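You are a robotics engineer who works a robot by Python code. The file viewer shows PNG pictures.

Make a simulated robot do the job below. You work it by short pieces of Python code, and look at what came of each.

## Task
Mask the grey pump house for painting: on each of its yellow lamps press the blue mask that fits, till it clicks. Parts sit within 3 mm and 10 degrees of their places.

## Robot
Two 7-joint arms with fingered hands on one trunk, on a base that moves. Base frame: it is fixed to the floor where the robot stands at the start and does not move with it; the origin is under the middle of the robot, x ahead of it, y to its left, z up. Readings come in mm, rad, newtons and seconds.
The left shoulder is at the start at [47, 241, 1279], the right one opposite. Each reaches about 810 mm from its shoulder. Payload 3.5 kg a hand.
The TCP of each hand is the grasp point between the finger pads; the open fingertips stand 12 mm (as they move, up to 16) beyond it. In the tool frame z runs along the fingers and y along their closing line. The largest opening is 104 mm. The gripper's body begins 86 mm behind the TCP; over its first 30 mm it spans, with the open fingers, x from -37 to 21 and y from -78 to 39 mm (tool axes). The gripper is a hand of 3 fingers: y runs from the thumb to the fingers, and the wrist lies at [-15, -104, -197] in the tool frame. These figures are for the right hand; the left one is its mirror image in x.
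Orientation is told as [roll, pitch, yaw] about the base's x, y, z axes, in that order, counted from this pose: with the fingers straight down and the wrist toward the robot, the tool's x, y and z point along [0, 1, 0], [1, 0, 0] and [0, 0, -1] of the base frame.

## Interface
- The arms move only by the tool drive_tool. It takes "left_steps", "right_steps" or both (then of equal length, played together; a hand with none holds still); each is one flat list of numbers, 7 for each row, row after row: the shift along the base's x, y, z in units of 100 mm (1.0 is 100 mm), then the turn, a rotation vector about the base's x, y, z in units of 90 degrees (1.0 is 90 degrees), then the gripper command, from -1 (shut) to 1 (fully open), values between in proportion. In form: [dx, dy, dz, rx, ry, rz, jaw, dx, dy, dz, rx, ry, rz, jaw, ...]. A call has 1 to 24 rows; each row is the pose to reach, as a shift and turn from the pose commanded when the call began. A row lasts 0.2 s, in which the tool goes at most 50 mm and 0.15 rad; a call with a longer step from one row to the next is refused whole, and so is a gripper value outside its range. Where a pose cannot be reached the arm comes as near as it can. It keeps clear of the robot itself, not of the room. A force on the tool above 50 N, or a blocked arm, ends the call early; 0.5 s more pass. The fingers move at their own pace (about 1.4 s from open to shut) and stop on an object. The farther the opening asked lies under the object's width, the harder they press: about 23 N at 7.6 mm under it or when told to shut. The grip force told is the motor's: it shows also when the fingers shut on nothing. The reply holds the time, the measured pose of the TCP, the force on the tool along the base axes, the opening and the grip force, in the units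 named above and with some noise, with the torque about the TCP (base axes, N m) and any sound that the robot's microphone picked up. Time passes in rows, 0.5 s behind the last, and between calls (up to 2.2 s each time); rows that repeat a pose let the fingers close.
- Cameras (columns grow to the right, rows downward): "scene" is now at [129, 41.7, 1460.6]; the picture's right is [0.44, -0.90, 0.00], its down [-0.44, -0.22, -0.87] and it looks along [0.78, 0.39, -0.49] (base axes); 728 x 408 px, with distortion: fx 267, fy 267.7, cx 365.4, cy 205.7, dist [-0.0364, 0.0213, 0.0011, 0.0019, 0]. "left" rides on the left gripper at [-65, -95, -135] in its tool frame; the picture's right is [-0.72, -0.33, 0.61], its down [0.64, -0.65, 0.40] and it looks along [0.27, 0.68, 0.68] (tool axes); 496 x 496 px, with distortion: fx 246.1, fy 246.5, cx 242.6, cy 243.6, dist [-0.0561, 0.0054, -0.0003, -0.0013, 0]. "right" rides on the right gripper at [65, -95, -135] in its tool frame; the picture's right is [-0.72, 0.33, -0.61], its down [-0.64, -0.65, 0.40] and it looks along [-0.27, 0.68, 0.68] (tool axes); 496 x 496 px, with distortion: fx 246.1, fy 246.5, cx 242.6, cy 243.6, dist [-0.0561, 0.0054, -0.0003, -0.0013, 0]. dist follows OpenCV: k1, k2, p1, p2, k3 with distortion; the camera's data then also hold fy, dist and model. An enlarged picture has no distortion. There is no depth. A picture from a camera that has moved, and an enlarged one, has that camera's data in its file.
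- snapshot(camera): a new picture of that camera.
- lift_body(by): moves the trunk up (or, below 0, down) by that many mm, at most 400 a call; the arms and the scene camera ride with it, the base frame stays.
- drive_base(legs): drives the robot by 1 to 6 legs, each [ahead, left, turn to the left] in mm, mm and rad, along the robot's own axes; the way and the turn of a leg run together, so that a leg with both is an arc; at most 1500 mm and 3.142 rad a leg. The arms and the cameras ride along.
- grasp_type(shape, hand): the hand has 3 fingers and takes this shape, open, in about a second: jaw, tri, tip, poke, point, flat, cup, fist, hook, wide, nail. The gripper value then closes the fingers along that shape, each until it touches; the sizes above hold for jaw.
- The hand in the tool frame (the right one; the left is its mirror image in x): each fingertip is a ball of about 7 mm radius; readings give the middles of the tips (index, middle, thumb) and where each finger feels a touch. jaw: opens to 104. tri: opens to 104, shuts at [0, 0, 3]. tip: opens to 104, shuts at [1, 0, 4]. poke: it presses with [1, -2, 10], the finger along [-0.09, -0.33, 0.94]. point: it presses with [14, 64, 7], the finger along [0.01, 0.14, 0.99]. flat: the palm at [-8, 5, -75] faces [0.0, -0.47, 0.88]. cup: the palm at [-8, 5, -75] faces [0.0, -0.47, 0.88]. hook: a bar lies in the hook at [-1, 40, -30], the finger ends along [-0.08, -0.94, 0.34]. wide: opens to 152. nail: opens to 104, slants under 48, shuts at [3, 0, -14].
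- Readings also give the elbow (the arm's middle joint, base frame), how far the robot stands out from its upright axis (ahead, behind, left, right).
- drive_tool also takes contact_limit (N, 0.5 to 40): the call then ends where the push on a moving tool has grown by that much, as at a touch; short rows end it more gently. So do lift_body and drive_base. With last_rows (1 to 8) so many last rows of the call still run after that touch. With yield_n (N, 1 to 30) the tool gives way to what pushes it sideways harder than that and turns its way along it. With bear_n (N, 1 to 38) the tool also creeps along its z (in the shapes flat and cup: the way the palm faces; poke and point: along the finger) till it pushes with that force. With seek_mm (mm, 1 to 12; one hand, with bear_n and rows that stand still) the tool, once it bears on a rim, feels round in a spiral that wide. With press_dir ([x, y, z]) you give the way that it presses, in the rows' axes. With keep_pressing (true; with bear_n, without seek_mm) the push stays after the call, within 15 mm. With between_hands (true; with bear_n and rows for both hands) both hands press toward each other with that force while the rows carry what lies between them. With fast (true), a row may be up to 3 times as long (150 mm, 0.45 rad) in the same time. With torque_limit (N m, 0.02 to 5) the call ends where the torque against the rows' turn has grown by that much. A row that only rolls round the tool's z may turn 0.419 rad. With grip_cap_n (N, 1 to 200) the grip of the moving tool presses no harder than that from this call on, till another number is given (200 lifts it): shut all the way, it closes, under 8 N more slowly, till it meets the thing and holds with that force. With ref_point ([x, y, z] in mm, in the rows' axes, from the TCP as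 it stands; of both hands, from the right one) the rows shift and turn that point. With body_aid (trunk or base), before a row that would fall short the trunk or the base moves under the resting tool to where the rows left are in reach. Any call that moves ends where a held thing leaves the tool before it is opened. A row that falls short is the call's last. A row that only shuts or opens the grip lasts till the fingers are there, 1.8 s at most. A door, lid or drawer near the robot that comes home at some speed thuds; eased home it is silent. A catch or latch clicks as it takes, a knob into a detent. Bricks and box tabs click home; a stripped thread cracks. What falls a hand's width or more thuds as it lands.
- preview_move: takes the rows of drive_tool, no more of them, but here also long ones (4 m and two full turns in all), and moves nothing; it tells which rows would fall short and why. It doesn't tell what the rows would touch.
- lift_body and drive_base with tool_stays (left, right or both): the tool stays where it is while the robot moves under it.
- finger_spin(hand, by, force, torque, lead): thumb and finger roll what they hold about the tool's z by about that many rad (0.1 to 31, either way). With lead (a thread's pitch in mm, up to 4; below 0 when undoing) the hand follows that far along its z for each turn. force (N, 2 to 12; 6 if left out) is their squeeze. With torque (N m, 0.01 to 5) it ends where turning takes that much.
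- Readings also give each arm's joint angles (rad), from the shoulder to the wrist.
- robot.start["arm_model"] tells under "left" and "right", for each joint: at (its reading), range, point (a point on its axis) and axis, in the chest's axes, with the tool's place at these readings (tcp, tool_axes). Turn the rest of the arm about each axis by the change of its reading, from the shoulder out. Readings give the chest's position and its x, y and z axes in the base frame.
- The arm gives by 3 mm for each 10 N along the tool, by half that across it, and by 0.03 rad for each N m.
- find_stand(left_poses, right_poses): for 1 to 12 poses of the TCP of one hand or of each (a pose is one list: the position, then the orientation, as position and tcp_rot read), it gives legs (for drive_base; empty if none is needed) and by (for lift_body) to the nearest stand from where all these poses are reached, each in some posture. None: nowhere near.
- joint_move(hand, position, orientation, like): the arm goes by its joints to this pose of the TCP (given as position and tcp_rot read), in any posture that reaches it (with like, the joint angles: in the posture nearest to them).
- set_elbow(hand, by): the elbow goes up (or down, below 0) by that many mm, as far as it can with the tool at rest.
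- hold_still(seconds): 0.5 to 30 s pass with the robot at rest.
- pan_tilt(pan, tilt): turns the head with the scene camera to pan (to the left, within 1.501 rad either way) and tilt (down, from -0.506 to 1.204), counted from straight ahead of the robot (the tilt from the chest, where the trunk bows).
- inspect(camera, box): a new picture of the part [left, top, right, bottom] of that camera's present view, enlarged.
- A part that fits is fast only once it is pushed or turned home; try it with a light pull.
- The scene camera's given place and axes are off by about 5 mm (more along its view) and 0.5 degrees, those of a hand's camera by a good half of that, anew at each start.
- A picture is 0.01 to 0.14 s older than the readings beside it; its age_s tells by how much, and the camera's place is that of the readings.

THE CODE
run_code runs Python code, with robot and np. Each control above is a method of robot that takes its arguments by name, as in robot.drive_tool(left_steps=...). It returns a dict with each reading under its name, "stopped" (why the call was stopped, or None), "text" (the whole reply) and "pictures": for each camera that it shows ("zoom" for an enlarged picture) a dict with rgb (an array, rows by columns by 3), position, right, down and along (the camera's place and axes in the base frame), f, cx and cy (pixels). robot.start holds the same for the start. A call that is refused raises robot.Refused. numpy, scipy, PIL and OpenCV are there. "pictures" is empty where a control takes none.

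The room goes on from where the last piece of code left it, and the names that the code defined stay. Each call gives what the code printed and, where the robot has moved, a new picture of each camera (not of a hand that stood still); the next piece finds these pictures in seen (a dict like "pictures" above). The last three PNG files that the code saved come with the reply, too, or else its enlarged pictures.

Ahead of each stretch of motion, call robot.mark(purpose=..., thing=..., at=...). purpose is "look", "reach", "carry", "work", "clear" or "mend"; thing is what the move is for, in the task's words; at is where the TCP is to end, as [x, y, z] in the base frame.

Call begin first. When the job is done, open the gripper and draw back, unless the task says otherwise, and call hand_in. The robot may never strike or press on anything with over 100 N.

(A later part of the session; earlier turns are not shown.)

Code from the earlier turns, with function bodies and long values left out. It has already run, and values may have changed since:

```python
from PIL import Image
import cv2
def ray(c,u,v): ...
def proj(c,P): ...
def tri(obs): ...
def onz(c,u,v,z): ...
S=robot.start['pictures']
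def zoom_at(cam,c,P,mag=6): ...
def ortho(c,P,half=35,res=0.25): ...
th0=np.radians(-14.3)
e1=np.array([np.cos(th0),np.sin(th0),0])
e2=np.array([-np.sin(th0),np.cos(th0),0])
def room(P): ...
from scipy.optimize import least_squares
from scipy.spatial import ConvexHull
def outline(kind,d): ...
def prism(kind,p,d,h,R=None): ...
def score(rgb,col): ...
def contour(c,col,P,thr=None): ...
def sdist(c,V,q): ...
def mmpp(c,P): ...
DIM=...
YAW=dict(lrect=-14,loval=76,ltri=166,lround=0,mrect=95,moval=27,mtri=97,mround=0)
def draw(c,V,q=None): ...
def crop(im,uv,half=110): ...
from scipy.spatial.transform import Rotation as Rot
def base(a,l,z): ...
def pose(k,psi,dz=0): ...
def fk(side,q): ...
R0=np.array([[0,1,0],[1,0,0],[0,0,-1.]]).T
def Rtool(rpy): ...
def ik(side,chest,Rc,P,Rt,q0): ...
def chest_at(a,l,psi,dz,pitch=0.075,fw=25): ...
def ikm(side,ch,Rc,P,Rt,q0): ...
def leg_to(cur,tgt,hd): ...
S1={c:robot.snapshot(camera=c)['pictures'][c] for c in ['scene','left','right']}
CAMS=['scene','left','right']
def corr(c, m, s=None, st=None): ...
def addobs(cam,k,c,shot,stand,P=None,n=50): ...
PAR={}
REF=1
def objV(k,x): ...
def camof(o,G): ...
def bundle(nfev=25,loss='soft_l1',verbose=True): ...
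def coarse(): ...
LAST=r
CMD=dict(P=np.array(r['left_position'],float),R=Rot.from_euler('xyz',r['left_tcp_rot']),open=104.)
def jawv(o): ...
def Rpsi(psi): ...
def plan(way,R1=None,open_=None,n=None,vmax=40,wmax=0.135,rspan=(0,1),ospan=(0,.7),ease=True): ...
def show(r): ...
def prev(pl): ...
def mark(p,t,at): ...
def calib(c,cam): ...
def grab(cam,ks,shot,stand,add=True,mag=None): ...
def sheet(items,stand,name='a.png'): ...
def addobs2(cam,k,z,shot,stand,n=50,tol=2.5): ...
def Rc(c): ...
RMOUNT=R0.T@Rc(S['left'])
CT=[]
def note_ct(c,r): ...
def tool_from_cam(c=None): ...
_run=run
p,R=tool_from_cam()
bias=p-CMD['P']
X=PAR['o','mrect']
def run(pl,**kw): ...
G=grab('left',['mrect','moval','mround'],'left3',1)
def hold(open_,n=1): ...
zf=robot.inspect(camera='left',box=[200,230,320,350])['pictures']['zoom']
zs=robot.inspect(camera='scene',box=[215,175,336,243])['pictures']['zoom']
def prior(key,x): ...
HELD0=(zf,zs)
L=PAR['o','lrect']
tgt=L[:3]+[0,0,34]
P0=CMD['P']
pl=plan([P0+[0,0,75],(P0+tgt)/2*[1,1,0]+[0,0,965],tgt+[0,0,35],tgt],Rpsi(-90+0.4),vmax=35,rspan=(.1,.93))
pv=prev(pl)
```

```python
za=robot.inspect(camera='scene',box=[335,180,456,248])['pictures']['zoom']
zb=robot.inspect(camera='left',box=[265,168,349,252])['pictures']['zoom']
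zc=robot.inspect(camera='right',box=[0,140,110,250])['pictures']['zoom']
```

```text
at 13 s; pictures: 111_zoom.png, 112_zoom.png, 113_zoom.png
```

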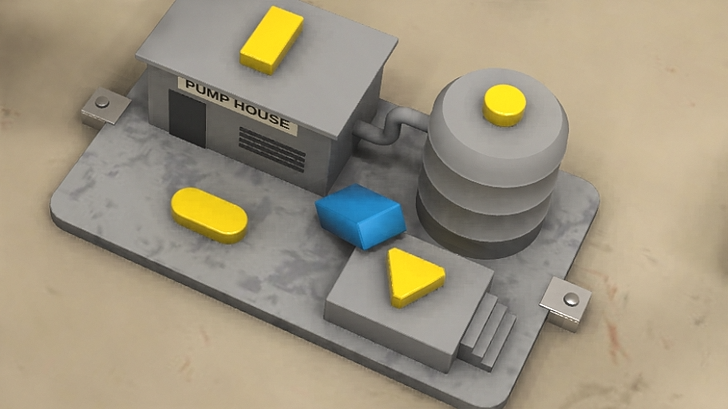

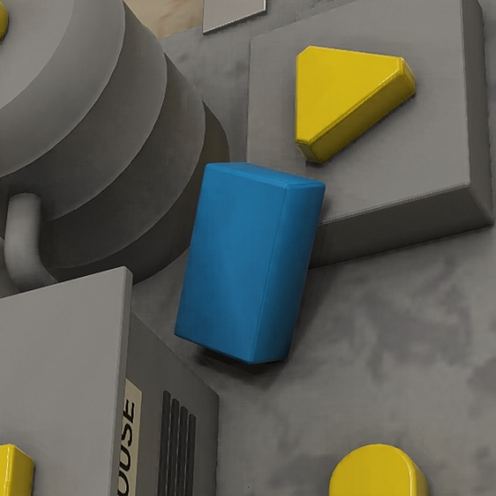

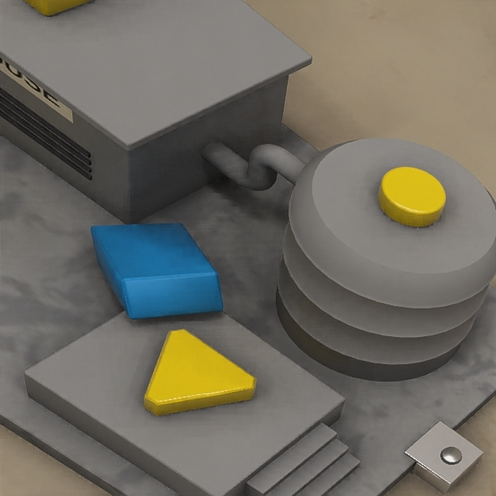

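```python
ca,cb,cr=calib(za,'scene'),calib(zb,'left'),calib(zc,'right')
pts=dict(topA=[(ca,316,201),(cb,256,362),(cr,91,226)],topB=[(ca,355,185),(cb,175,333),(cr,183,224)],topC=[(ca,401,205),(cb,206,164),(cr,219,277)],topD=[(ca,358,224),(cb,295,185),(cr,120,279)],
 roofFR=[(ca,338,134),(cb,124,268),(cr,127,143)],roofBR=[(ca,398,38),(cr,311,58)],wallFR=[(ca,327,195),(cb,219,395),(cr,131,223)],platFL=[(ca,325,300),(cb,471,187),(cr,25,376)],platBR=[(ca,493,270),(cb,251,41),(cr,344,399)])
Q={}
for n,o in pts.items():
    P,e=tri(o);Q[n]=P;print(n,room(P).round(1),e)
def box6(x,k):
    X=PAR['o',k];return prism(k[1:],[0,0,0,0],X[4:6],X[6])@Rot.from_rotvec(x[3:6]).as_matrix().T+x[:3]
def fit6(k,views,x0,tol=3,zprior=None):
    qs=[]
    for c in views:
        q=contour(c,'b',x0[:3]);h=ConvexHull(q).equations;d=(q@h[:,:2].T+h[:,2]).max(1);qs.append(q[d>-1.5])
    x=np.array(x0,float)
    for tl in (tol,tol/2,0.7):
        sel=[q[abs(sdist(c,box6(x,k),q)*mmpp(c,x))<tl] for c,q in zip(views,qs)]
        f=lambda x:np.concatenate([sdist(c,box6(x,k),q)*mmpp(c,x) for c,q in zip(views,sel)]+[(x[:3]-x0[:3])*.05,(x[3:]-x0[3:])*.5])
        s=least_squares(f,x,loss='cauchy',f_scale=.3,x_scale=[1,1,1,.03,.03,.03]);x=s.x
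    ims=[]
    for c,q in zip(views,sel):
        V=box6(x,k);ims.append(crop(draw(c,V,q),proj(c,V).mean(0),200))
    Image.fromarray(np.hstack(ims)).save('a.png');print('fit med',np.median(abs(s.fun)).round(2),[len(q) for q in sel]);return x
ctr=(Q['topA']+Q['topB']+Q['topC']+Q['topD'])/4
ax=Q['topC']+Q['topD']-Q['topA']-Q['topB'];ax/=np.linalg.norm(ax);ay=Q['topB']+Q['topC']-Q['topA']-Q['topD'];ay-=ax*(ax@ay);ay/=np.linalg.norm(ay)
x6=fit6('mrect',[ca,cb,cr],np.r_[ctr,Rot.from_matrix(np.array([ax,ay,np.cross(ax,ay)]).T).as_rotvec()])
Rm=Rot.from_rotvec(x6[3:]).as_matrix()
print('top centre',room(x6[:3]));print('axes (room)',[room(Rm[:,i]).round(3) for i in range(3)])
print(np.array([room(v) for v in box6(x6,'mrect')]).round(1))
```

```text
topA [962.1 335.9 841.3] [1.7, 1.1, 1.1]
topB [981.7 324.  840.3] [1.1, 0.3, 0.9]
topC [964.5 295.5 861.9] [0.9, 0.5, 0.9]
topD [944.2 308.1 863.2] [1.7, 1.0, 1.2]
roofFR [971.7 332.4 882.2] [1.5, 0.5, 1.2]
roofBR [1033.4  330.   888.5] [0.3, 0.3]
wallFR [976.  336.2 830.3] [1.7, 0.9, 1.3]
platFL [913.1 306.8 844.4] [0.7, 0.3, 0.7]
platBR [963.3 248.3 845.3] [0.7, 0.3, 0.7]
fit med 0.13 [78, 166, 172]
top centre [962.774 316.545 852.905]
axes (room) [array([-0.435, -0.728,  0.529]), array([ 0.856, -0.516, -0.006]), array([0.278, 0.451, 0.848])]
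[[963.8 296.3 863.3]
 [981.1 325.1 842.4]
 [961.7 336.8 842.5]
 [944.5 308.  863.4]
 [960.3 290.6 852.5]
 [977.5 319.4 831.6]
 [958.2 331.1 831.7]
 [941.  302.2 852.7]]
at 13 s; pictures: a.png
```

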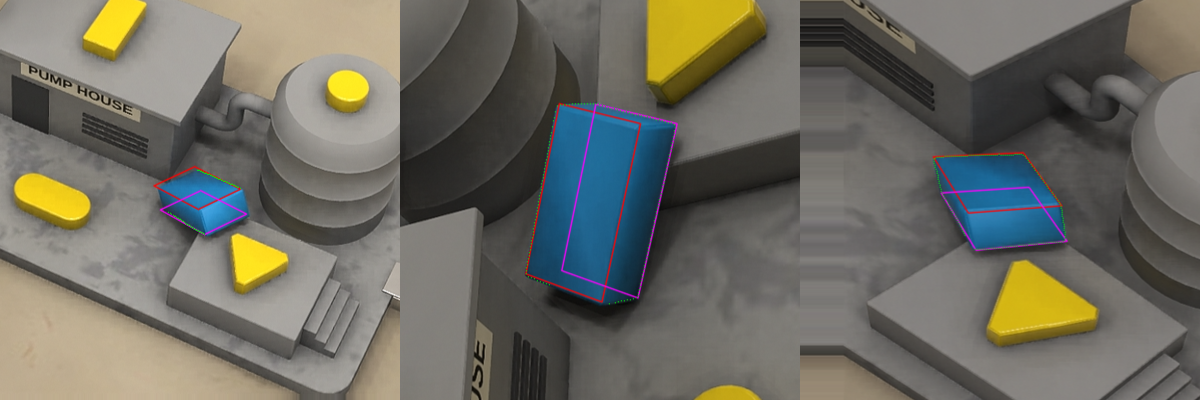

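```python
def planeview(c,O,U,Vv,ur,vr,res=0.2,grid=10):
    us=np.arange(ur[0],ur[1],res);vs=np.arange(vr[0],vr[1],res);A,B=np.meshgrid(us,vs)
    P=O+A.reshape(-1,1)*U+B.reshape(-1,1)*Vv;uv=proj(c,P).astype(np.float32)
    im=cv2.remap(np.ascontiguousarray(c['rgb']),uv[:,0].reshape(A.shape),uv[:,1].reshape(A.shape),cv2.INTER_CUBIC)
    im=(255*(im/255.)**.7).astype(np.uint8);ov=im.copy()
    for g in range(int(np.ceil(ur[0]/grid))*grid,int(ur[1]),grid):
        x=int((g-ur[0])/res);cv2.line(ov,(x,0),(x,im.shape[0]),(255,0,0),1);cv2.putText(im,str(g),(x+1,12),0,.35,(255,255,0));cv2.putText(ov,str(g),(x+1,12),0,.35,(255,255,0))
    for g in range(int(np.ceil(vr[0]/grid))*grid,int(vr[1]),grid):
        y=int((g-vr[0])/res);cv2.line(ov,(0,y),(im.shape[1],y),(255,0,0),1);cv2.putText(im,str(g),(1,y-1),0,.35,(255,255,0));cv2.putText(ov,str(g),(1,y-1),0,.35,(255,255,0))
    return cv2.addWeighted(im,.7,ov,.3,0)
p,R=tool_from_cam()
zh=robot.inspect(camera='scene',box=[285,110,406,190])['pictures']['zoom'];ch=calib(zh,'scene')
cl=calib(robot.inspect(camera='left',box=[110,160,300,350])['pictures']['zoom'],'left')
Image.fromarray(np.hstack([planeview(ch,p-6*R[:,0],R[:,1],R[:,2],(-70,60),(-110,25)),planeview(cl,p-6*R[:,0],R[:,1],R[:,2],(-70,60),(-110,25))])).save('a.png')
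Image.fromarray(np.hstack([zh['rgb'][:408],cl['rgb'][:408]]) if zh['rgb'].shape[0]>=408 else zh['rgb']).save('b.png')
print(R.T@(ch['position']-p))
# tank and platform outlines
ims=[]
for c in (ca,cb,cr):
    im=c['rgb'].copy();t=np.linspace(0,2*np.pi,60)
    for rad,z in [(30,831.5),(30,892),(24,901)]:
        cv2.polylines(im,[np.round(proj(c,[base(1004.2+rad*np.cos(a),269+rad*np.sin(a),z) for a in t])).astype(np.int32)],True,(255,0,0),1)
    for z in (849.3,831.5):
        cv2.polylines(im,[np.round(proj(c,[base(a,l,z) for a,l in [(912,306),(962,306),(962,249),(912,249)]])).astype(np.int32)],True,(0,255,0),1)
    cv2.polylines(im,[np.round(proj(c,[base(a,l,885.2) for a,l in [(971,331),(1035,331),(1035,430),(971,430)]])).astype(np.int32)],True,(0,255,0),1)
    ims.append(im[:400,-520:])
Image.fromarray(np.hstack(ims)).save('c.png')
```

```text
[-490.961   -0.536 -466.812]
at 13 s; pictures: a.png, b.png, c.png
```

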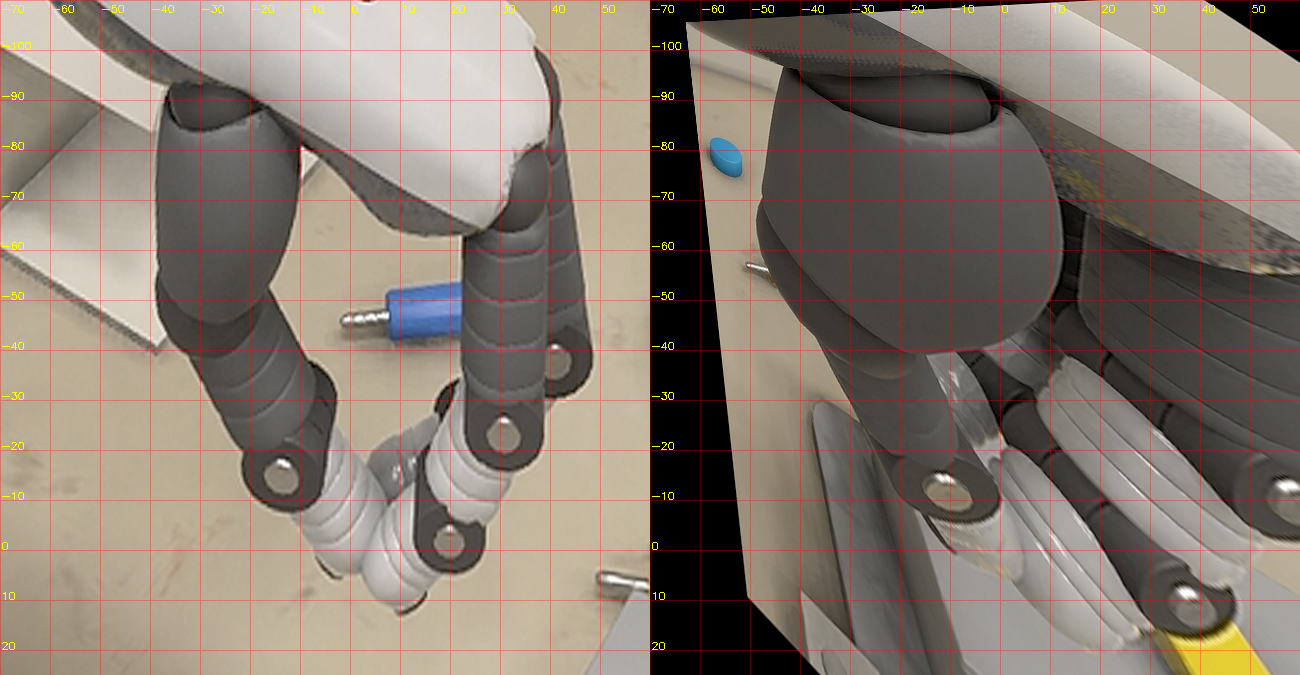

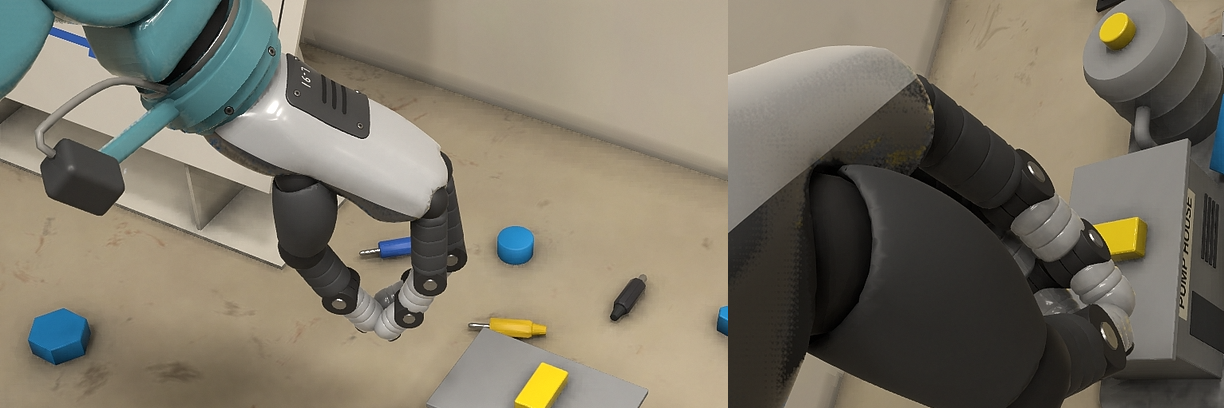

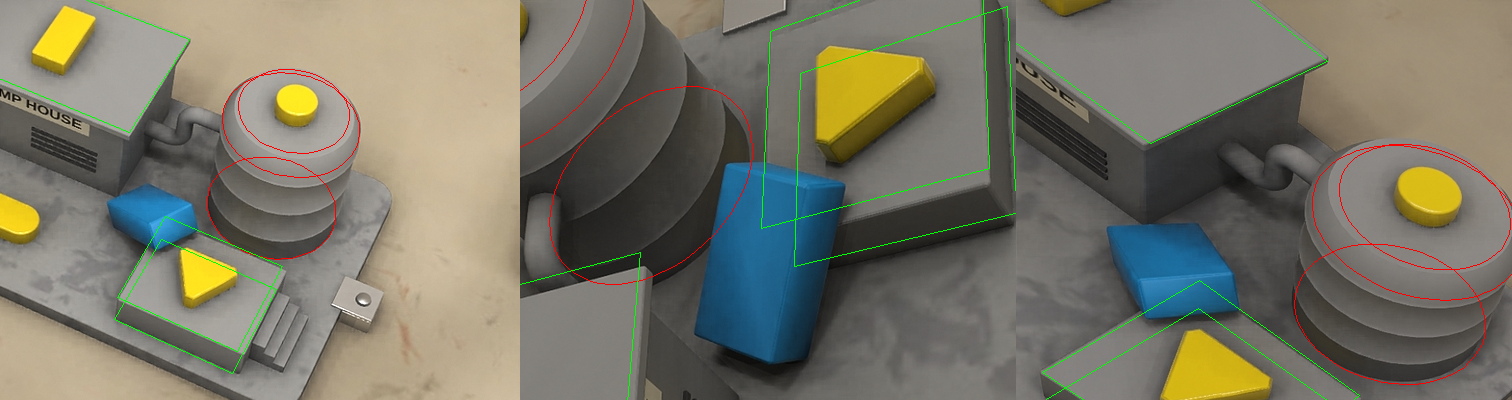

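```python
G=grab('left',['loval','ltri','lround','moval','mround'],'left4',1)
sheet([('left',k,z) for k,z in G.items()],1)
for k,z in G.items(): addobs2('left',k,z,'left4',1,tol=4)
bundle(15)
ca,cb,cr=calib(za,'scene'),calib(zb,'left'),calib(zc,'right')
ch=calib(zh,'scene');zl=robot.inspect(camera='left',box=[110,160,300,350])['pictures']['zoom'];cl=calib(zl,'left')
p,R=tool_from_cam()
for n,o in dict(iPIP=[(ch,430,285),(cl,305,172)],iDIP=[(ch,409,319),(cl,365,236)],tIP=[(ch,339,305),(cl,382,331)]).items():
    P,e=tri(o);print(n,(R.T@(P-p)).round(1),e)
cf,cs=calib(HELD0[0],'left'),calib(HELD0[1],'scene');p0,R0_=tool_from_cam(HELD0[0])
P,e=tri([(cf,205,64),(cs,442,207)]);print('held iDIP',(R0_.T@(P-p0)).round(1),e)
def onx(c,u,v,p,R,x):
    o,d=ray(c,u,v);o=R.T@(o-p);d=R.T@d;return o+d*(x-o[0])/d[0]
print('held iPIP',onx(cs,441,165,p0,R0_,-15),'tIP',onx(cf,262,311,p0,R0_,-10))
for n,o in dict(pipe0=[(ca,360,130),(cr,212,153)],pipe1=[(ca,388,137),(cr,256,180)],pipe2=[(ca,398,116),(cr,266,153),(cb,25,204)],platFL=[(ca,325,300),(cb,471,187),(cr,25,376)],platBR=[(ca,493,270),(cb,251,41),(cr,344,399)],roofFR=[(ca,338,134),(cb,124,268),(cr,127,143)],wallFR=[(ca,327,195),(cb,219,395),(cr,131,223)]).items():
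    P,e=tri(o);print(n,room(P).round(1),e)
```

```text
it 14 step 0.253
('m', 'scene') [ 4.7   0.81 -7.4   8.38 -4.16 -3.07] [1.  1.1 1.2 1.  1.6 1.3]
('b', 'scene') [0.54 0.21] [0.1 0.1]
('m', 'left') [-4.18  2.44 -0.77 -0.91 -3.06  0.26] [0.9 0.7 1.  1.1 1.2 1.2]
('b', 'left') [0.41 0.1 ] [0.2 0.2]
('m', 'right') [-0.38  0.81 -0.41 -3.35  0.89  3.74] [1.  0.8 1.1 1.3 1.2 1.3]
('b', 'right') [0.53 0.2 ] [0.2 0.2]
lrect [1068.8  121.8  892.7] room [1005.6  382.   892.7] psi 0.6 [33.03 16.03  8.13] [-0. -0.] sd [0.5 0.4 1.5]
loval [1002.7  134.2  839.5] room [938.5 377.7 839.5] psi 90.4 [36.94 15.64  9.04] [-0. -0.] sd [0.4 0.4 1.5]
ltri [979.   38.  856.5] room [939.3 278.6 856.5] psi 180.4 [ 8.76 14.46  8.13] [-0. -0.] sd [0.5 0.4 1.5]
lround [1042.    12.9  908.2] room [1006.5  269.9  908.2] psi 12.8 [17.21 17.    7.9 ] [ 0. -0.] sd [0.5 0.5 1.5]
mrect [930.6 374.8 835.8] room [809.2 593.1 835.8] psi 110.3 [39.66 22.63 12.77] [0. 0.] sd [0.4 0.4 1.6]
moval [969.3 291.2 835.5] room [867.4 521.6 835.5] psi 53.2 [44.24 24.31 12.31] [ 0.  -0.1] sd [0.4 0.4 1.5]
mtri [1215.7   18.   835.1] room [1173.6  317.7  835.1] psi 109.1 [12.26 18.   12.81] [ 0. -0.] sd [0.8 0.7 1.6]
mround [1249.7  177.7  835.7] room [1167.1  480.9  835.7] psi 11.4 [24.06 23.   12.99] [-0. -0.] sd [0.8 0.7 1.6]
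('st', 0) [-0.47 -0.84 -1.27] [0.8 0.9 0.8]
('st', 1) [-0.  0.  0.] [0. 0. 0.]
[('left0', 'ltri', 0.8), ('scene1', 'loval', 0.7), ('left1', 'loval', 0.8), ('left4', 'loval', 0.9)]
iPIP [-15.6  30.5 -34.1] [0.6, 0.6]
iDIP [-13.8  20.  -11.2] [0.5, 0.5]
tIP [ -9.2 -13.2 -18.8] [0.1, 0.1]
held iDIP [-13.9  28.4  -6.8] [0.2, 0.2]
held iPIP [-15.     37.753 -26.79 ] tIP [-10.    -27.894 -21.909]
pipe0 [999.9 331.2 859.5] [1.0, 1.0]
pipe1 [1003.   318.1  858.3] [0.6, 0.6]
pipe2 [996.3 311.7 885.8] [2.2, 1.0, 1.3]
platFL [914.4 307.  845.7] [0.3, 0.3, 0.4]
platBR [964.4 248.7 846.5] [0.5, 0.3, 0.5]
roofFR [972.7 332.4 883.5] [1.1, 0.3, 0.9]
wallFR [976.9 336.2 831.8] [1.3, 0.8, 1.1]
at 13 s; pictures: a.png
```

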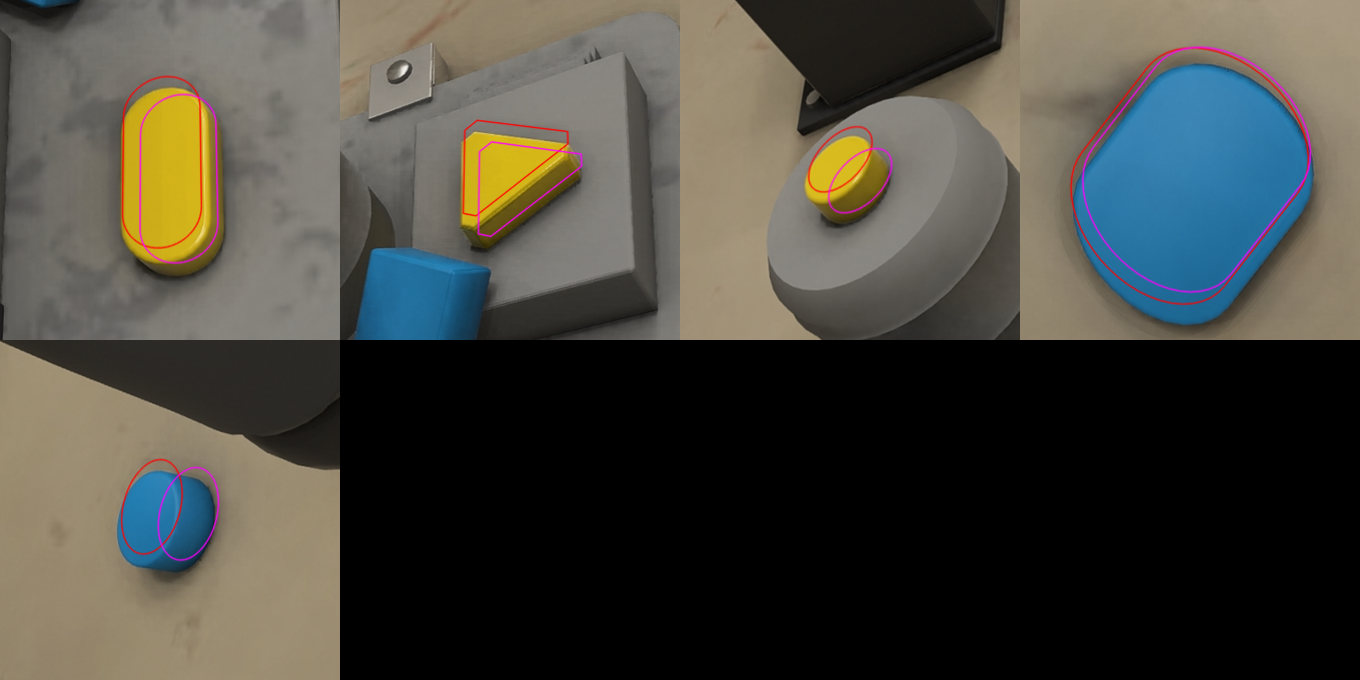

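```python
x6=fit6('mrect',[ca,cb,cr],x6+np.r_[1,0,0,0,0,0]);Rm=Rot.from_rotvec(x6[3:]).as_matrix()
RR=np.array([e1,e2,[0,0,1]])
mc=RR@(x6[:3]-6.38*Rm[:,2]);Ar=RR@Rm;print(mc,Ar.T)
def sdbox(P,lo,hi):
    lo=np.array(lo,float);hi=np.array(hi,float);q=abs(P-(lo+hi)/2)-(hi-lo)/2
    return np.linalg.norm(np.maximum(q,0),axis=-1)+np.minimum(q.max(-1),0)
def sdcyl(P,c,r,z0,z1):
    q=np.stack([np.linalg.norm(P[...,:2]-c,axis=-1)-r,abs(P[...,2]-(z0+z1)/2)-(z1-z0)/2],-1)
    return np.linalg.norm(np.maximum(q,0),axis=-1)+np.minimum(q.max(-1),0)
def sdseg(P,a,b,r):
    a=np.array(a,float);b=np.array(b,float);t=np.clip((P-a)@(b-a)/((b-a)@(b-a)),0,1)
    return np.linalg.norm(P-a-t[...,None]*(b-a),axis=-1)-r
def world(P):
    return dict(tank=np.minimum(sdcyl(P,[1006.5,270],30.5,830,893),sdcyl(P,[1006.5,270],25,830,900.5)),tl=sdcyl(P,[1006.5,270],8.6,830,908.5),
      house=sdbox(P,[977,336,830],[1034,428,883]),roof=sdbox(P,[973,332,882],[1038,432,885]),plat=sdbox(P,[914,248.5,830],[964.5,307.5,848]),
      pipe=np.minimum.reduce([sdseg(P,[1005,336,858],[1005,318,858],4),sdseg(P,[1005,318,858],[1005,312,874],4),sdseg(P,[1005,312,874],[1005,298,874],4)]),
      plate=P[...,2]-831,ltri=sdcyl(P,[939.3,278.6],14.5,840,856.5),loval=sdbox(P,[930.5,359,830],[946.5,396,839.5]))
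def chain(pts,rs,n=6):
    P=[];Rr=[]
    for i in range(len(pts)-1):
        for t in np.linspace(0,1,n): P.append((1-t)*np.array(pts[i],float)+t*np.array(pts[i+1],float));Rr.append((1-t)*rs[i]+t*rs[i+1])
    return np.array(P),np.array(Rr)
def hand_model(w,mid=False):
    # w: half distance between tip centres; left hand
    d=w-16
    I=chain([[-1,w,4],[-4,29.5+.8*d,-7.5-.2*d],[-5,38.5+.6*d,-28-.3*d],[-6,30,-72]],[7,7.5,8.5,9])
    T=chain([[-1,-w,3],[0,-26.5-.8*d,-21],[2,-35-.4*d,-55],[2,-27,-88]],[7.3,9,12,14])
    parts=[I,T]
    if mid: parts.append(chain([[11,w,4],[12,33+.8*d,-7],[12,46+.6*d,-28],[12,33,-75]],[7,7.5,8.5,9]))
    return np.vstack([a for a,b in parts]),np.concatenate([b for a,b in parts])
def grasp_pose(al,roll,s,n,flip):
    y=np.cos(al)*Ar[:,1]+np.sin(al)*Ar[:,0]
    if flip:y=-y
    z=np.array([0,0,-1.]);z-=y*(y@z);z/=np.linalg.norm(z);z=Rot.from_rotvec(y*roll).apply(z)
    Rt=np.array([np.cross(y,z),y,z]).T
    return mc+s*Ar[:,0]+n*Ar[:,2]-Rt@[-1,0,3.5],Rt
def clear(P,Rt,w,mirror=False,mid=False):
    H,Rr=hand_model(w,mid)
    if mirror:H=H*[-1,1,1]
    d={k:(v-Rr).min() for k,v in world(H@Rt.T+P).items()};k=min(d,key=d.get);return d[k],k,d
for flip in (0,1):
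    res=[]
    for al in range(-25,30,5):
        best=None
        for roll in range(-50,55,5):
            for s in range(-4,14,2):
                P,Rt=grasp_pose(np.radians(al),np.radians(roll),s,-.5,flip)
                w=18.3/np.cos(np.radians(al))
                c=min(clear(P,Rt,w+3,flip)[:2],clear(P,Rt,w-2,flip)[:2])
                if best is None or c[0]>best[0][0]:best=(c,roll,s,Rt[:,2].round(2),np.degrees(np.arctan2(Rt[1,1],Rt[0,1])).round())
        print(flip,al,best)
```

```text
fit med 0.13 [91, 190, 178]
[962.34  313.741 848.672] [[-0.438 -0.722  0.535]
 [ 0.852 -0.524 -0.01 ]
 [ 0.287  0.452  0.845]]
0 -25 ((np.float64(-6.6261329316696305), 'pipe'), -10, -4, array([-0.26, -0.13, -0.96]), np.float64(-10.0))
0 -20 ((np.float64(-7.385112696820372), 'pipe'), -15, -4, array([-0.24, -0.2 , -0.95]), np.float64(-14.0))
0 -15 ((np.float64(-8.967649458972183), 'pipe'), -20, -4, array([-0.24, -0.28, -0.93]), np.float64(-19.0))
0 -10 ((np.float64(-8.679591939867857), 'tank'), -35, 12, array([-0.3 , -0.49, -0.81]), np.float64(-23.0))
0 -5 ((np.float64(-8.44749196905336), 'pipe'), -35, 8, array([-0.3 , -0.49, -0.82]), np.float64(-27.0))
0 0 ((np.float64(-8.371787050054202), 'pipe'), -30, 2, array([-0.27, -0.42, -0.87]), np.float64(-32.0))
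0 5 ((np.float64(-7.853340563967031), 'pipe'), -25, -4, array([-0.22, -0.36, -0.91]), np.float64(-36.0))
0 10 ((np.float64(-6.423466572388946), 'tank'), 50, 12, array([ 0.53,  0.55, -0.64]), np.float64(-40.0))
0 15 ((np.float64(-4.174016894387918), 'tank'), 50, 12, array([ 0.59,  0.49, -0.64]), np.float64(-44.0))
0 20 ((np.float64(-1.7613232466665636), 'tank'), 50, 12, array([ 0.65,  0.42, -0.63]), np.float64(-49.0))
0 25 ((np.float64(0.47178730137548186), 'tank'), 50, 12, array([ 0.7 ,  0.35, -0.63]), np.float64(-53.0))
1 -25 ((np.float64(-5.475264035823697), 'pipe'), 15, 12, array([-0.27, -0.22, -0.94]), np.float64(170.0))
1 -20 ((np.float64(-4.166205504071893), 'pipe'), 20, 12, array([-0.26, -0.29, -0.92]), np.float64(166.0))
1 -15 ((np.float64(-3.8550372523911847), 'tank'), 25, 12, array([-0.26, -0.36, -0.9 ]), np.float64(161.0))
1 -10 ((np.float64(-3.724911064698537), 'pipe'), 25, 8, array([-0.25, -0.35, -0.9 ]), np.float64(157.0))
1 -5 ((np.float64(-3.4352692256424646), 'tank'), 30, 8, array([-0.27, -0.42, -0.86]), np.float64(153.0))
1 0 ((np.float64(-3.0547418160045154), 'tank'), 20, 0, array([-0.19, -0.29, -0.94]), np.float64(148.0))
1 5 ((np.float64(-2.8479536805879206), 'tank'), 25, 0, array([-0.22, -0.36, -0.91]), np.float64(144.0))
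1 10 ((np.float64(-0.6115369814936429), 'tank'), -50, 12, array([ 0.53,  0.55, -0.64]), np.float64(140.0))
1 15 ((np.float64(1.0864833750218397), 'plat'), -50, 12, array([ 0.59,  0.49, -0.64]), np.float64(136.0))
1 20 ((np.float64(1.9907638824436127), 'tank'), -35, 12, array([ 0.52,  0.27, -0.81]), np.float64(131.0))
1 25 ((np.float64(2.7375679186995123), 'tank'), -25, 12, array([ 0.46,  0.1 , -0.88]), np.float64(127.0))
at 13 s; pictures: a.png
```

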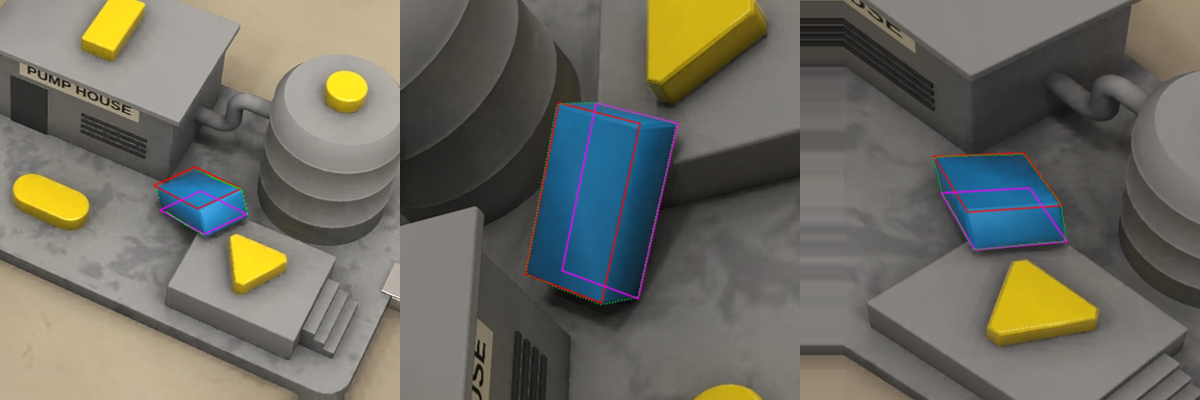

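```python
mark('mend','blue rectangular mask',base(928,325,846))
r=robot.grasp_type(shape='tip',hand='left');LAST=r;show(r);CMD['open']=104.
p,R=tool_from_cam();print(p,CMD['P'])
CMD['R']=Rot.from_matrix(R@R0.T)
zh=robot.inspect(camera='scene',box=[280,110,410,195])['pictures']['zoom'];ch=calib(zh,'scene')
zl=robot.inspect(camera='left',box=[110,160,340,390])['pictures']['zoom'];cl=calib(zl,'left')
Image.fromarray(planeview(ch,p-6*R[:,0],R[:,1],R[:,2],(-80,80),(-110,25))).save('a.png')
Image.fromarray(zh['rgb']).save('b.png');Image.fromarray(zl['rgb']).save('c.png')
```

```text
{'stopped': None, 'time_s': 14.1, 'left_position': [1024.1, 201.4, 964.2], 'left_tcp_rot': [-0.001, 0.0, -1.214], 'left_force': [0.3, -0.3, 0.4], 'left_ft_torque': [-0.01, 0.0, 0.03], 'left_opening': 95.5, 'left_grasp_force': 0.1, 'left_fingertips': [[-0.6, 58.4, 2.0], [9.4, -4.4, -45.8], [0.2, -57.8, 1.8]], 'left_joint angles': [0.717, 0.836, -0.51, 1.494, 1.384, -1.264, -0.71], 'left_elbow': [753.1, 423.3, 1126.3]}
chest position: [477.6, 23.3, 1281.0]
[1025.076  203.001  962.77 ] [1023.6  202.5  964.9]
at 14 s; pictures: scene, left, a.png, b.png, c.png
```

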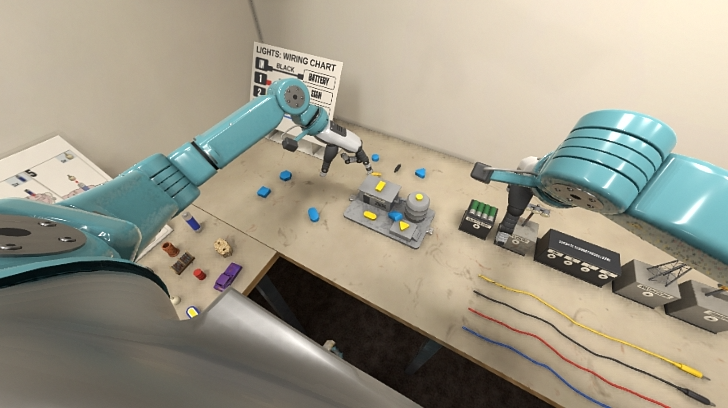

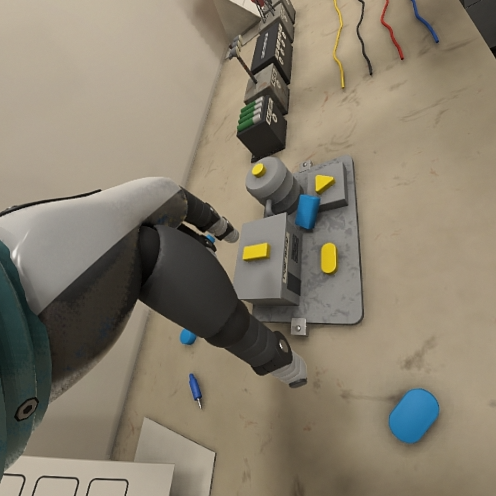

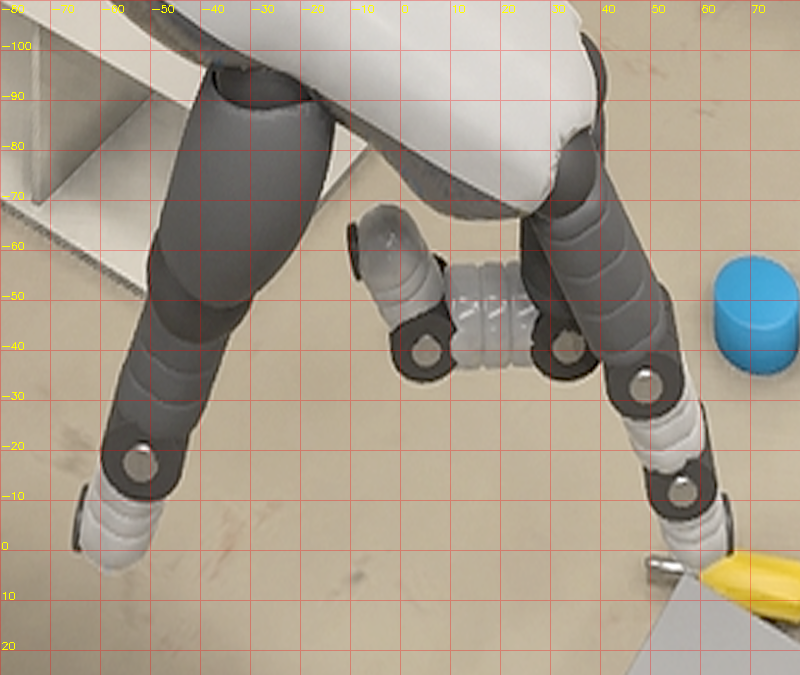

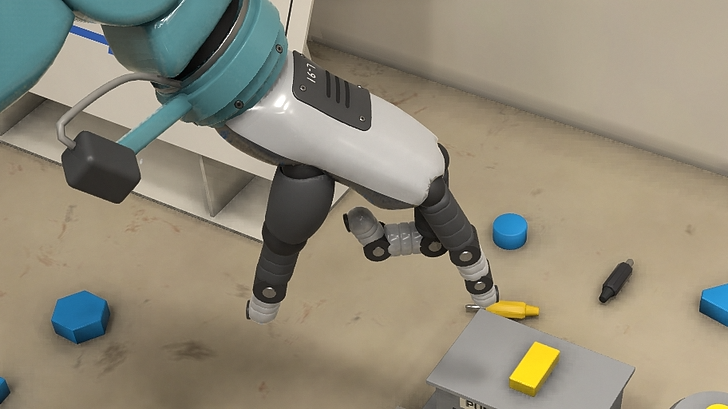

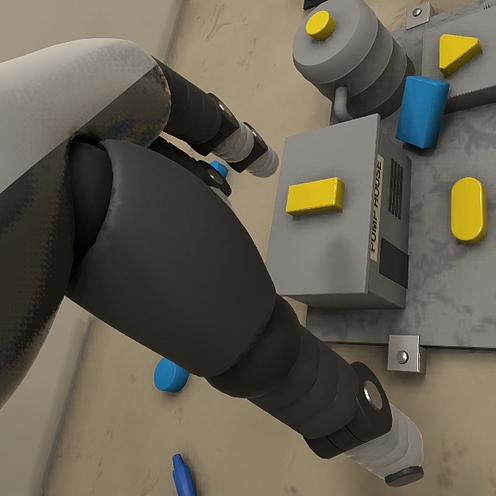

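```python
CMD['P']=np.array(LAST['left_position'],float)
hov=base(929.1,313.6,905)
pl=plan([base(929,330,950),hov],Rpsi(0),rspan=(0,.85),vmax=30)
pv=prev(pl)
mark('mend','blue rectangular mask',base(929.1,313.6,843.5))
r=run(pl)
def tipsW(r=None):
    r=r or LAST;p,R=tool_from_cam();return np.array(r['left_fingertips'])@R.T+p
print([room(t).round(1) for t in tipsW()])
def look(box=None,P=None,mags=(6,3.5,4.5)):
    out={}
    for cam,m in zip(CAMS,mags):
        c0=calib(robot.snapshot(camera=cam)['pictures'][cam],cam)
        out[cam]=zoom_at(cam,c0,P,m)
    return out
Z=look(P=base(965,315,855))
def drawtips(c,T):
    im=c['rgb'].copy()
    for t in T:
        u,v=proj(c,t)[0];cv2.circle(im,(int(u),int(v)),int(7/mmpp(c,t)),(255,0,0),1)
    return im
for cam,n in zip(CAMS,'abc'): Image.fromarray(drawtips(calib(Z[cam],cam),list(tipsW())+[base(987.5,313,841.5)])).save(n+'.png')
```

```text
10 rows: every row is in reach
left fingertips at the last pose, as now bent (base frame): [[1034.0, 60.0, 903.0], [976.0, 84.0, 952.0], [920.0, 89.0, 903.0]]
{'stopped': None, 'time_s': 18.7, 'left_position': [978.3, 74.3, 905.7], 'left_tcp_rot': [0.0, 0.005, -0.247], 'left_force': [0.2, 0.1, 0.3], 'left_ft_torque': [-0.02, 0.01, 0.02], 'left_opening': 97.1, 'left_grasp_force': 0.0, 'left_fingertips': [[0.4, 57.7, 1.7], [9.2, -4.1, -47.1], [-0.6, -60.7, 2.3]], 'left_joint angles': [0.531, 0.485, -0.684, 1.848, 0.243, -1.393, 0.744], 'left_elbow': [722.8, 337.5, 1045.1]}
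left joints allow a turn about the tool's z of: [2.618, -1.571] | chest position: [477.5, 23.5, 1281.0]
cmd [977.8  74.4 905. ] err [ 0.5 -0.1  0.7]
tcp by cam [978.2  74.7 905.7] rp [0.002 0.002] psi 0.1
[array([987. , 314.4, 904. ]), array([925.3, 323. , 952.9]), array([868.6, 313.2, 903.6])]
at 20 s; pictures: scene, left, a.png, b.png, c.png
```

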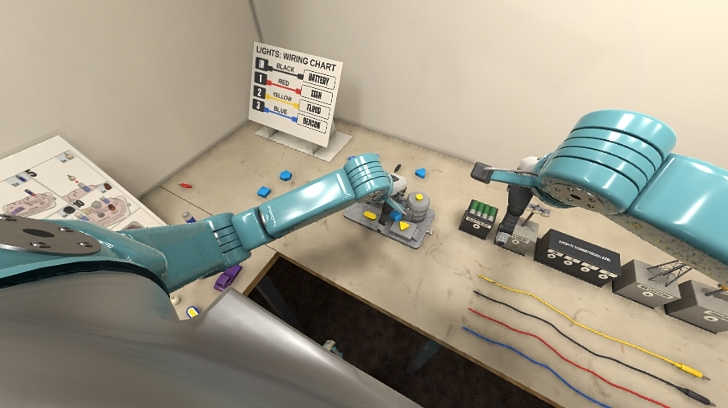

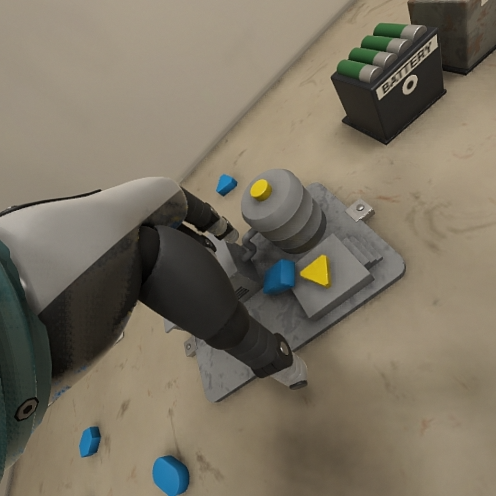

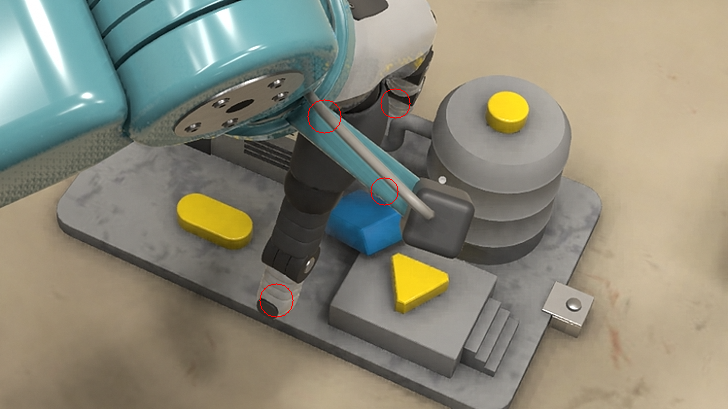

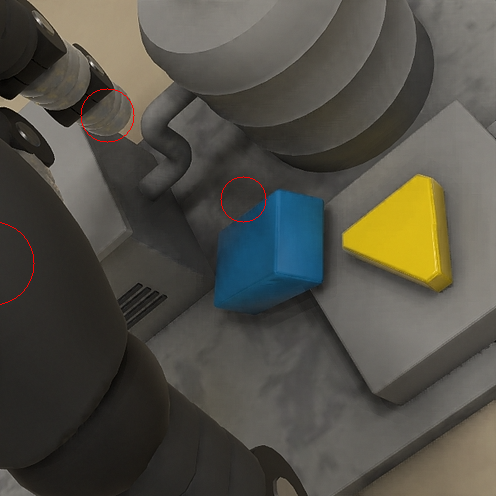

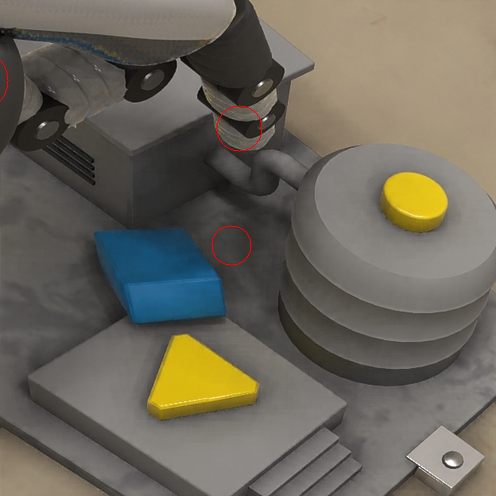

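```python
G=grab('left',['ltri','lround','moval','mtri'],'left5',1)
for k,z in G.items(): addobs2('left',k,z,'left5',1,tol=2.5)
bundle(10)
x6=fit6('mrect',[calib(Z['left'],'left'),calib(Z['right'],'right'),calib(zb,'left'),calib(za,'scene')],x6);Rm=Rot.from_rotvec(x6[3:]).as_matrix()
mc2=RR@(x6[:3]-6.38*Rm[:,2]);print(mc2,mc2-mc,(RR@Rm).T)
dd=np.clip(mc2-mc,-2,2)
tip_t=base(*(np.array([987.5,313,841.5])+dd));tgt=CMD['P']+tip_t-tipsW()[0]
mark('mend','blue rectangular mask',tgt)
r=run(plan([tgt+[0,0,40],tgt],n=8),contact_limit=2)
print([room(t).round(1) for t in tipsW()])
Z=look(P=base(965,315,855))
for cam,n in zip(CAMS,'abc'): Image.fromarray(Z[cam]['rgb']).save(n+'.png')
```

```text
moval out of view
it 9 step 0.033
('m', 'scene') [ 4.13  0.51 -7.05  7.65 -3.14 -3.26] [0.9 1.1 1.2 1.  1.3 1. ]
('b', 'scene') [0.6  0.23] [0.1 0.1]
('m', 'left') [-4.18  2.68 -0.48  0.2  -1.52  0.3 ] [0.9 0.7 1.  0.9 0.9 0.9]
('b', 'left') [0.49 0.11] [0.2 0.2]
('m', 'right') [-0.54  0.66 -0.67 -4.22  1.65  3.27] [1.  0.7 1.1 1.1 1.  1.1]
('b', 'right') [0.62 0.23] [0.2 0.2]
lrect [1068.4  121.6  892.8] room [1005.3  381.7  892.8] psi 0.6 [33.02 16.04  8.17] [-0. -0.] sd [0.4 0.4 1.5]
loval [1002.4  134.   839.6] room [938.2 377.4 839.6] psi 90.4 [36.95 15.65  9.12] [-0. -0.] sd [0.3 0.3 1.5]
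ltri [978.6  37.8 856.8] room [939.  278.4 856.8] psi 180.2 [ 8.71 14.48  8.3 ] [-0. -0.] sd [0.4 0.3 1.5]
lround [1041.6   12.9  908.5] room [1006.1  269.8  908.5] psi 10.8 [17.24 17.    7.97] [ 0. -0.] sd [0.4 0.4 1.5]
mrect [930.7 374.6 835.5] room [809.3 592.8 835.5] psi 110.3 [39.63 22.64 12.77] [0. 0.] sd [0.4 0.4 1.6]
moval [969.3 291.  835.4] room [867.4 521.4 835.4] psi 53.2 [44.24 24.32 12.29] [ 0.  -0.1] sd [0.3 0.3 1.6]
mtri [1214.9   17.8  835.5] room [1172.8  317.3  835.5] psi 109.1 [12.25 17.99 12.9 ] [ 0. -0.] sd [0.6 0.5 1.6]
mround [1249.   177.3  835.8] room [1166.5  480.3  835.8] psi 10.6 [24.03 23.   12.98] [-0. -0.] sd [0.6 0.5 1.6]
('st', 0) [-0.22 -0.26 -0.96] [0.6 0.7 0.8]
('st', 1) [-0. -0.  0.] [0. 0. 0.]
[('left0', 'ltri', 0.8), ('scene1', 'loval', 0.7), ('left1', 'loval', 0.8), ('left4', 'loval', 0.8)]
fit med 0.16 [147, 103, 185, 124]
[962.358 313.122 848.045] [ 0.018 -0.619 -0.628] [[-0.423 -0.731  0.535]
 [ 0.859 -0.512 -0.021]
 [ 0.289  0.451  0.845]]
{'stopped': None, 'time_s': 26.8, 'left_position': [978.0, 73.6, 842.6], 'left_tcp_rot': [0.0, 0.003, -0.247], 'left_force': [-0.4, 0.6, 0.4], 'left_ft_torque': [-0.03, 0.0, -0.01], 'left_opening': 97.1, 'left_grasp_force': 0.0, 'left_fingertips': [[0.4, 57.7, 1.7], [9.2, -4.1, -47.1], [-0.6, -60.7, 2.3]], 'left_joint angles': [0.463, 0.45, -0.716, 1.696, 0.162, -1.208, 0.756], 'left_elbow': [705.7, 331.9, 1028.2]}
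left joints allow a turn about the tool's z of: [2.269, -2.269] | chest position: [477.5, 23.4, 1281.0]
cmd [977.6  72.5 841.5] err [0.4 1.1 1.1]
tcp by cam [977.7  74.  842.1] rp [0.002 0.001] psi 0.1
[array([986.9, 313.6, 840.4]), array([925.1, 322.3, 889.2]), array([868.5, 312.5, 839.8])]
at 27 s; pictures: scene, left, a.png, b.png, c.png
```

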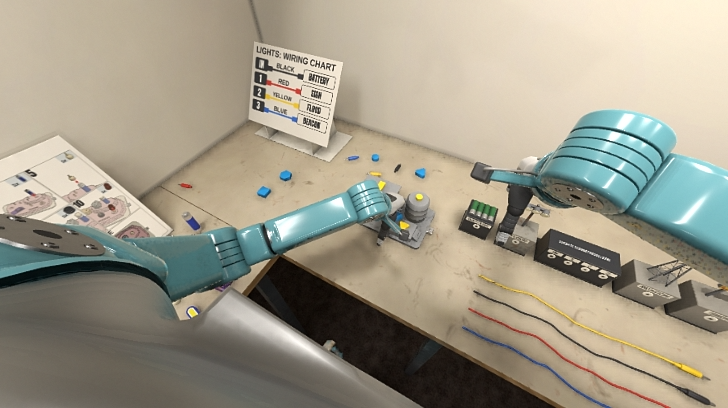

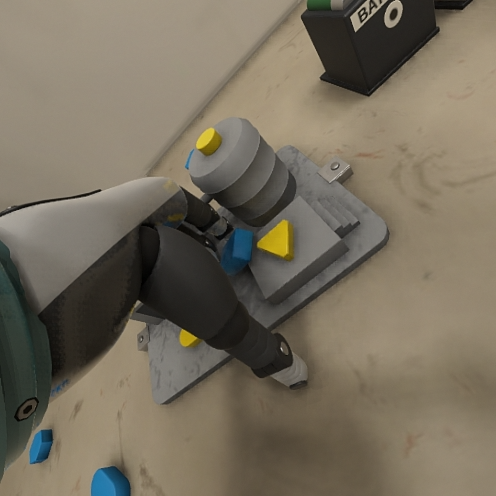

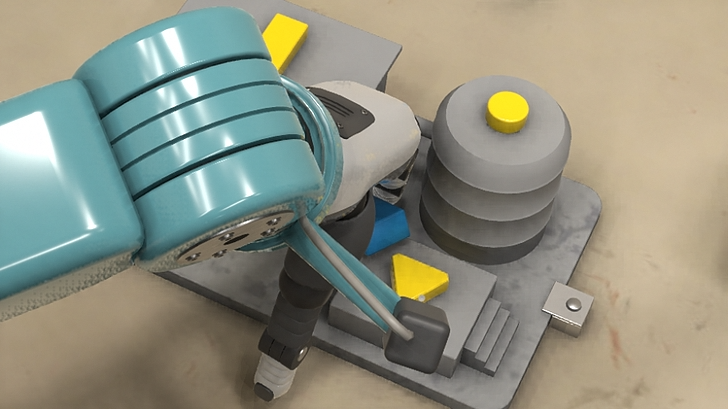

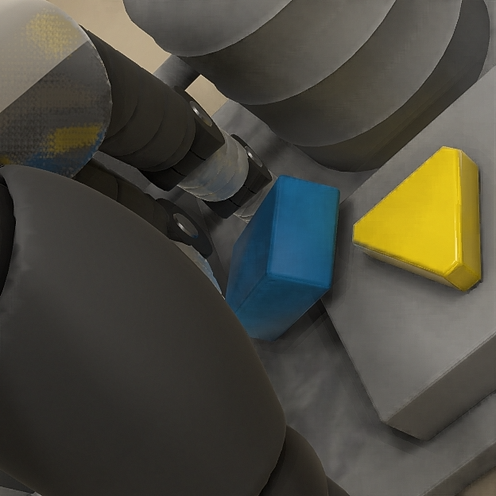

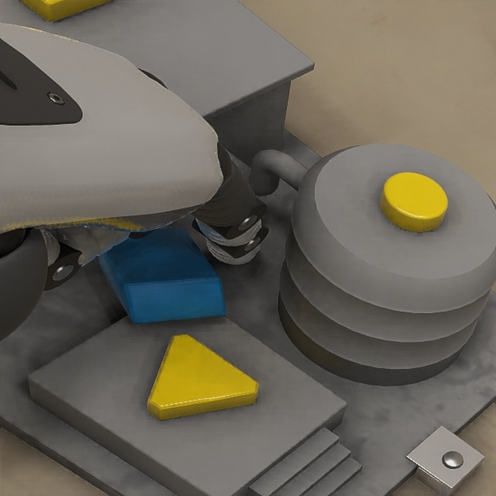

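```python
off=CMD['P']-tipsW()[0]
way=[base(975,317.5,841.5)+off,base(958,319,842.5)+off]
mark('mend','blue rectangular mask',way[-1])
r=run(plan(way,n=10),contact_limit=3)
print([room(t).round(1) for t in tipsW()])
Z=look(P=base(950,315,855))
for cam,n in zip(CAMS,'abc'): Image.fromarray(Z[cam]['rgb']).save(n+'.png')
```

```text
{'stopped': "stopped in row 7 (left hand): the force on the tool changed by as much as was asked; the commanded pose now lies on the row's line, as far along as the tool got", 'time_s': 31.0, 'left_position': [965.9, 80.7, 845.7], 'left_tcp_rot': [-0.001, 0.0, -0.248], 'left_force': [3.8, -0.2, 0.7], 'left_ft_torque': [-0.04, -0.05, 0.06], 'left_opening': 104.1, 'left_grasp_force': 0.1, 'left_fingertips': [[1.1, 61.0, 1.1], [9.2, -4.1, -47.1], [-0.6, -60.7, 2.3]], 'left_joint angles': [0.426, 0.476, -0.707, 1.759, 0.154, -1.227, 0.77], 'left_elbow': [697.8, 340.8, 1031.0]}
left_touch: [[-3.1, 50.1, -11.2], -, -] | left joints allow a turn about the tool's z of: [2.443, -2.443] | chest position: [477.7, 23.5, 1281.0] | stopped in row 7 (left hand): the force on the tool changed by as much as was asked; the commanded pose now lies on the row's line, as far along as the tool got
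cmd [965.9  80.7 845.7] err [15.  -4.2  2.1]
tcp by cam [966.8  79.8 844.9] rp [ 0.001 -0.001] psi 0.3
[array([978.2, 317.6, 843.9]), array([913. , 325.3, 892. ]), array([856.5, 315.3, 842.5])]
at 31 s; pictures: scene, left, a.png, b.png, c.png
```

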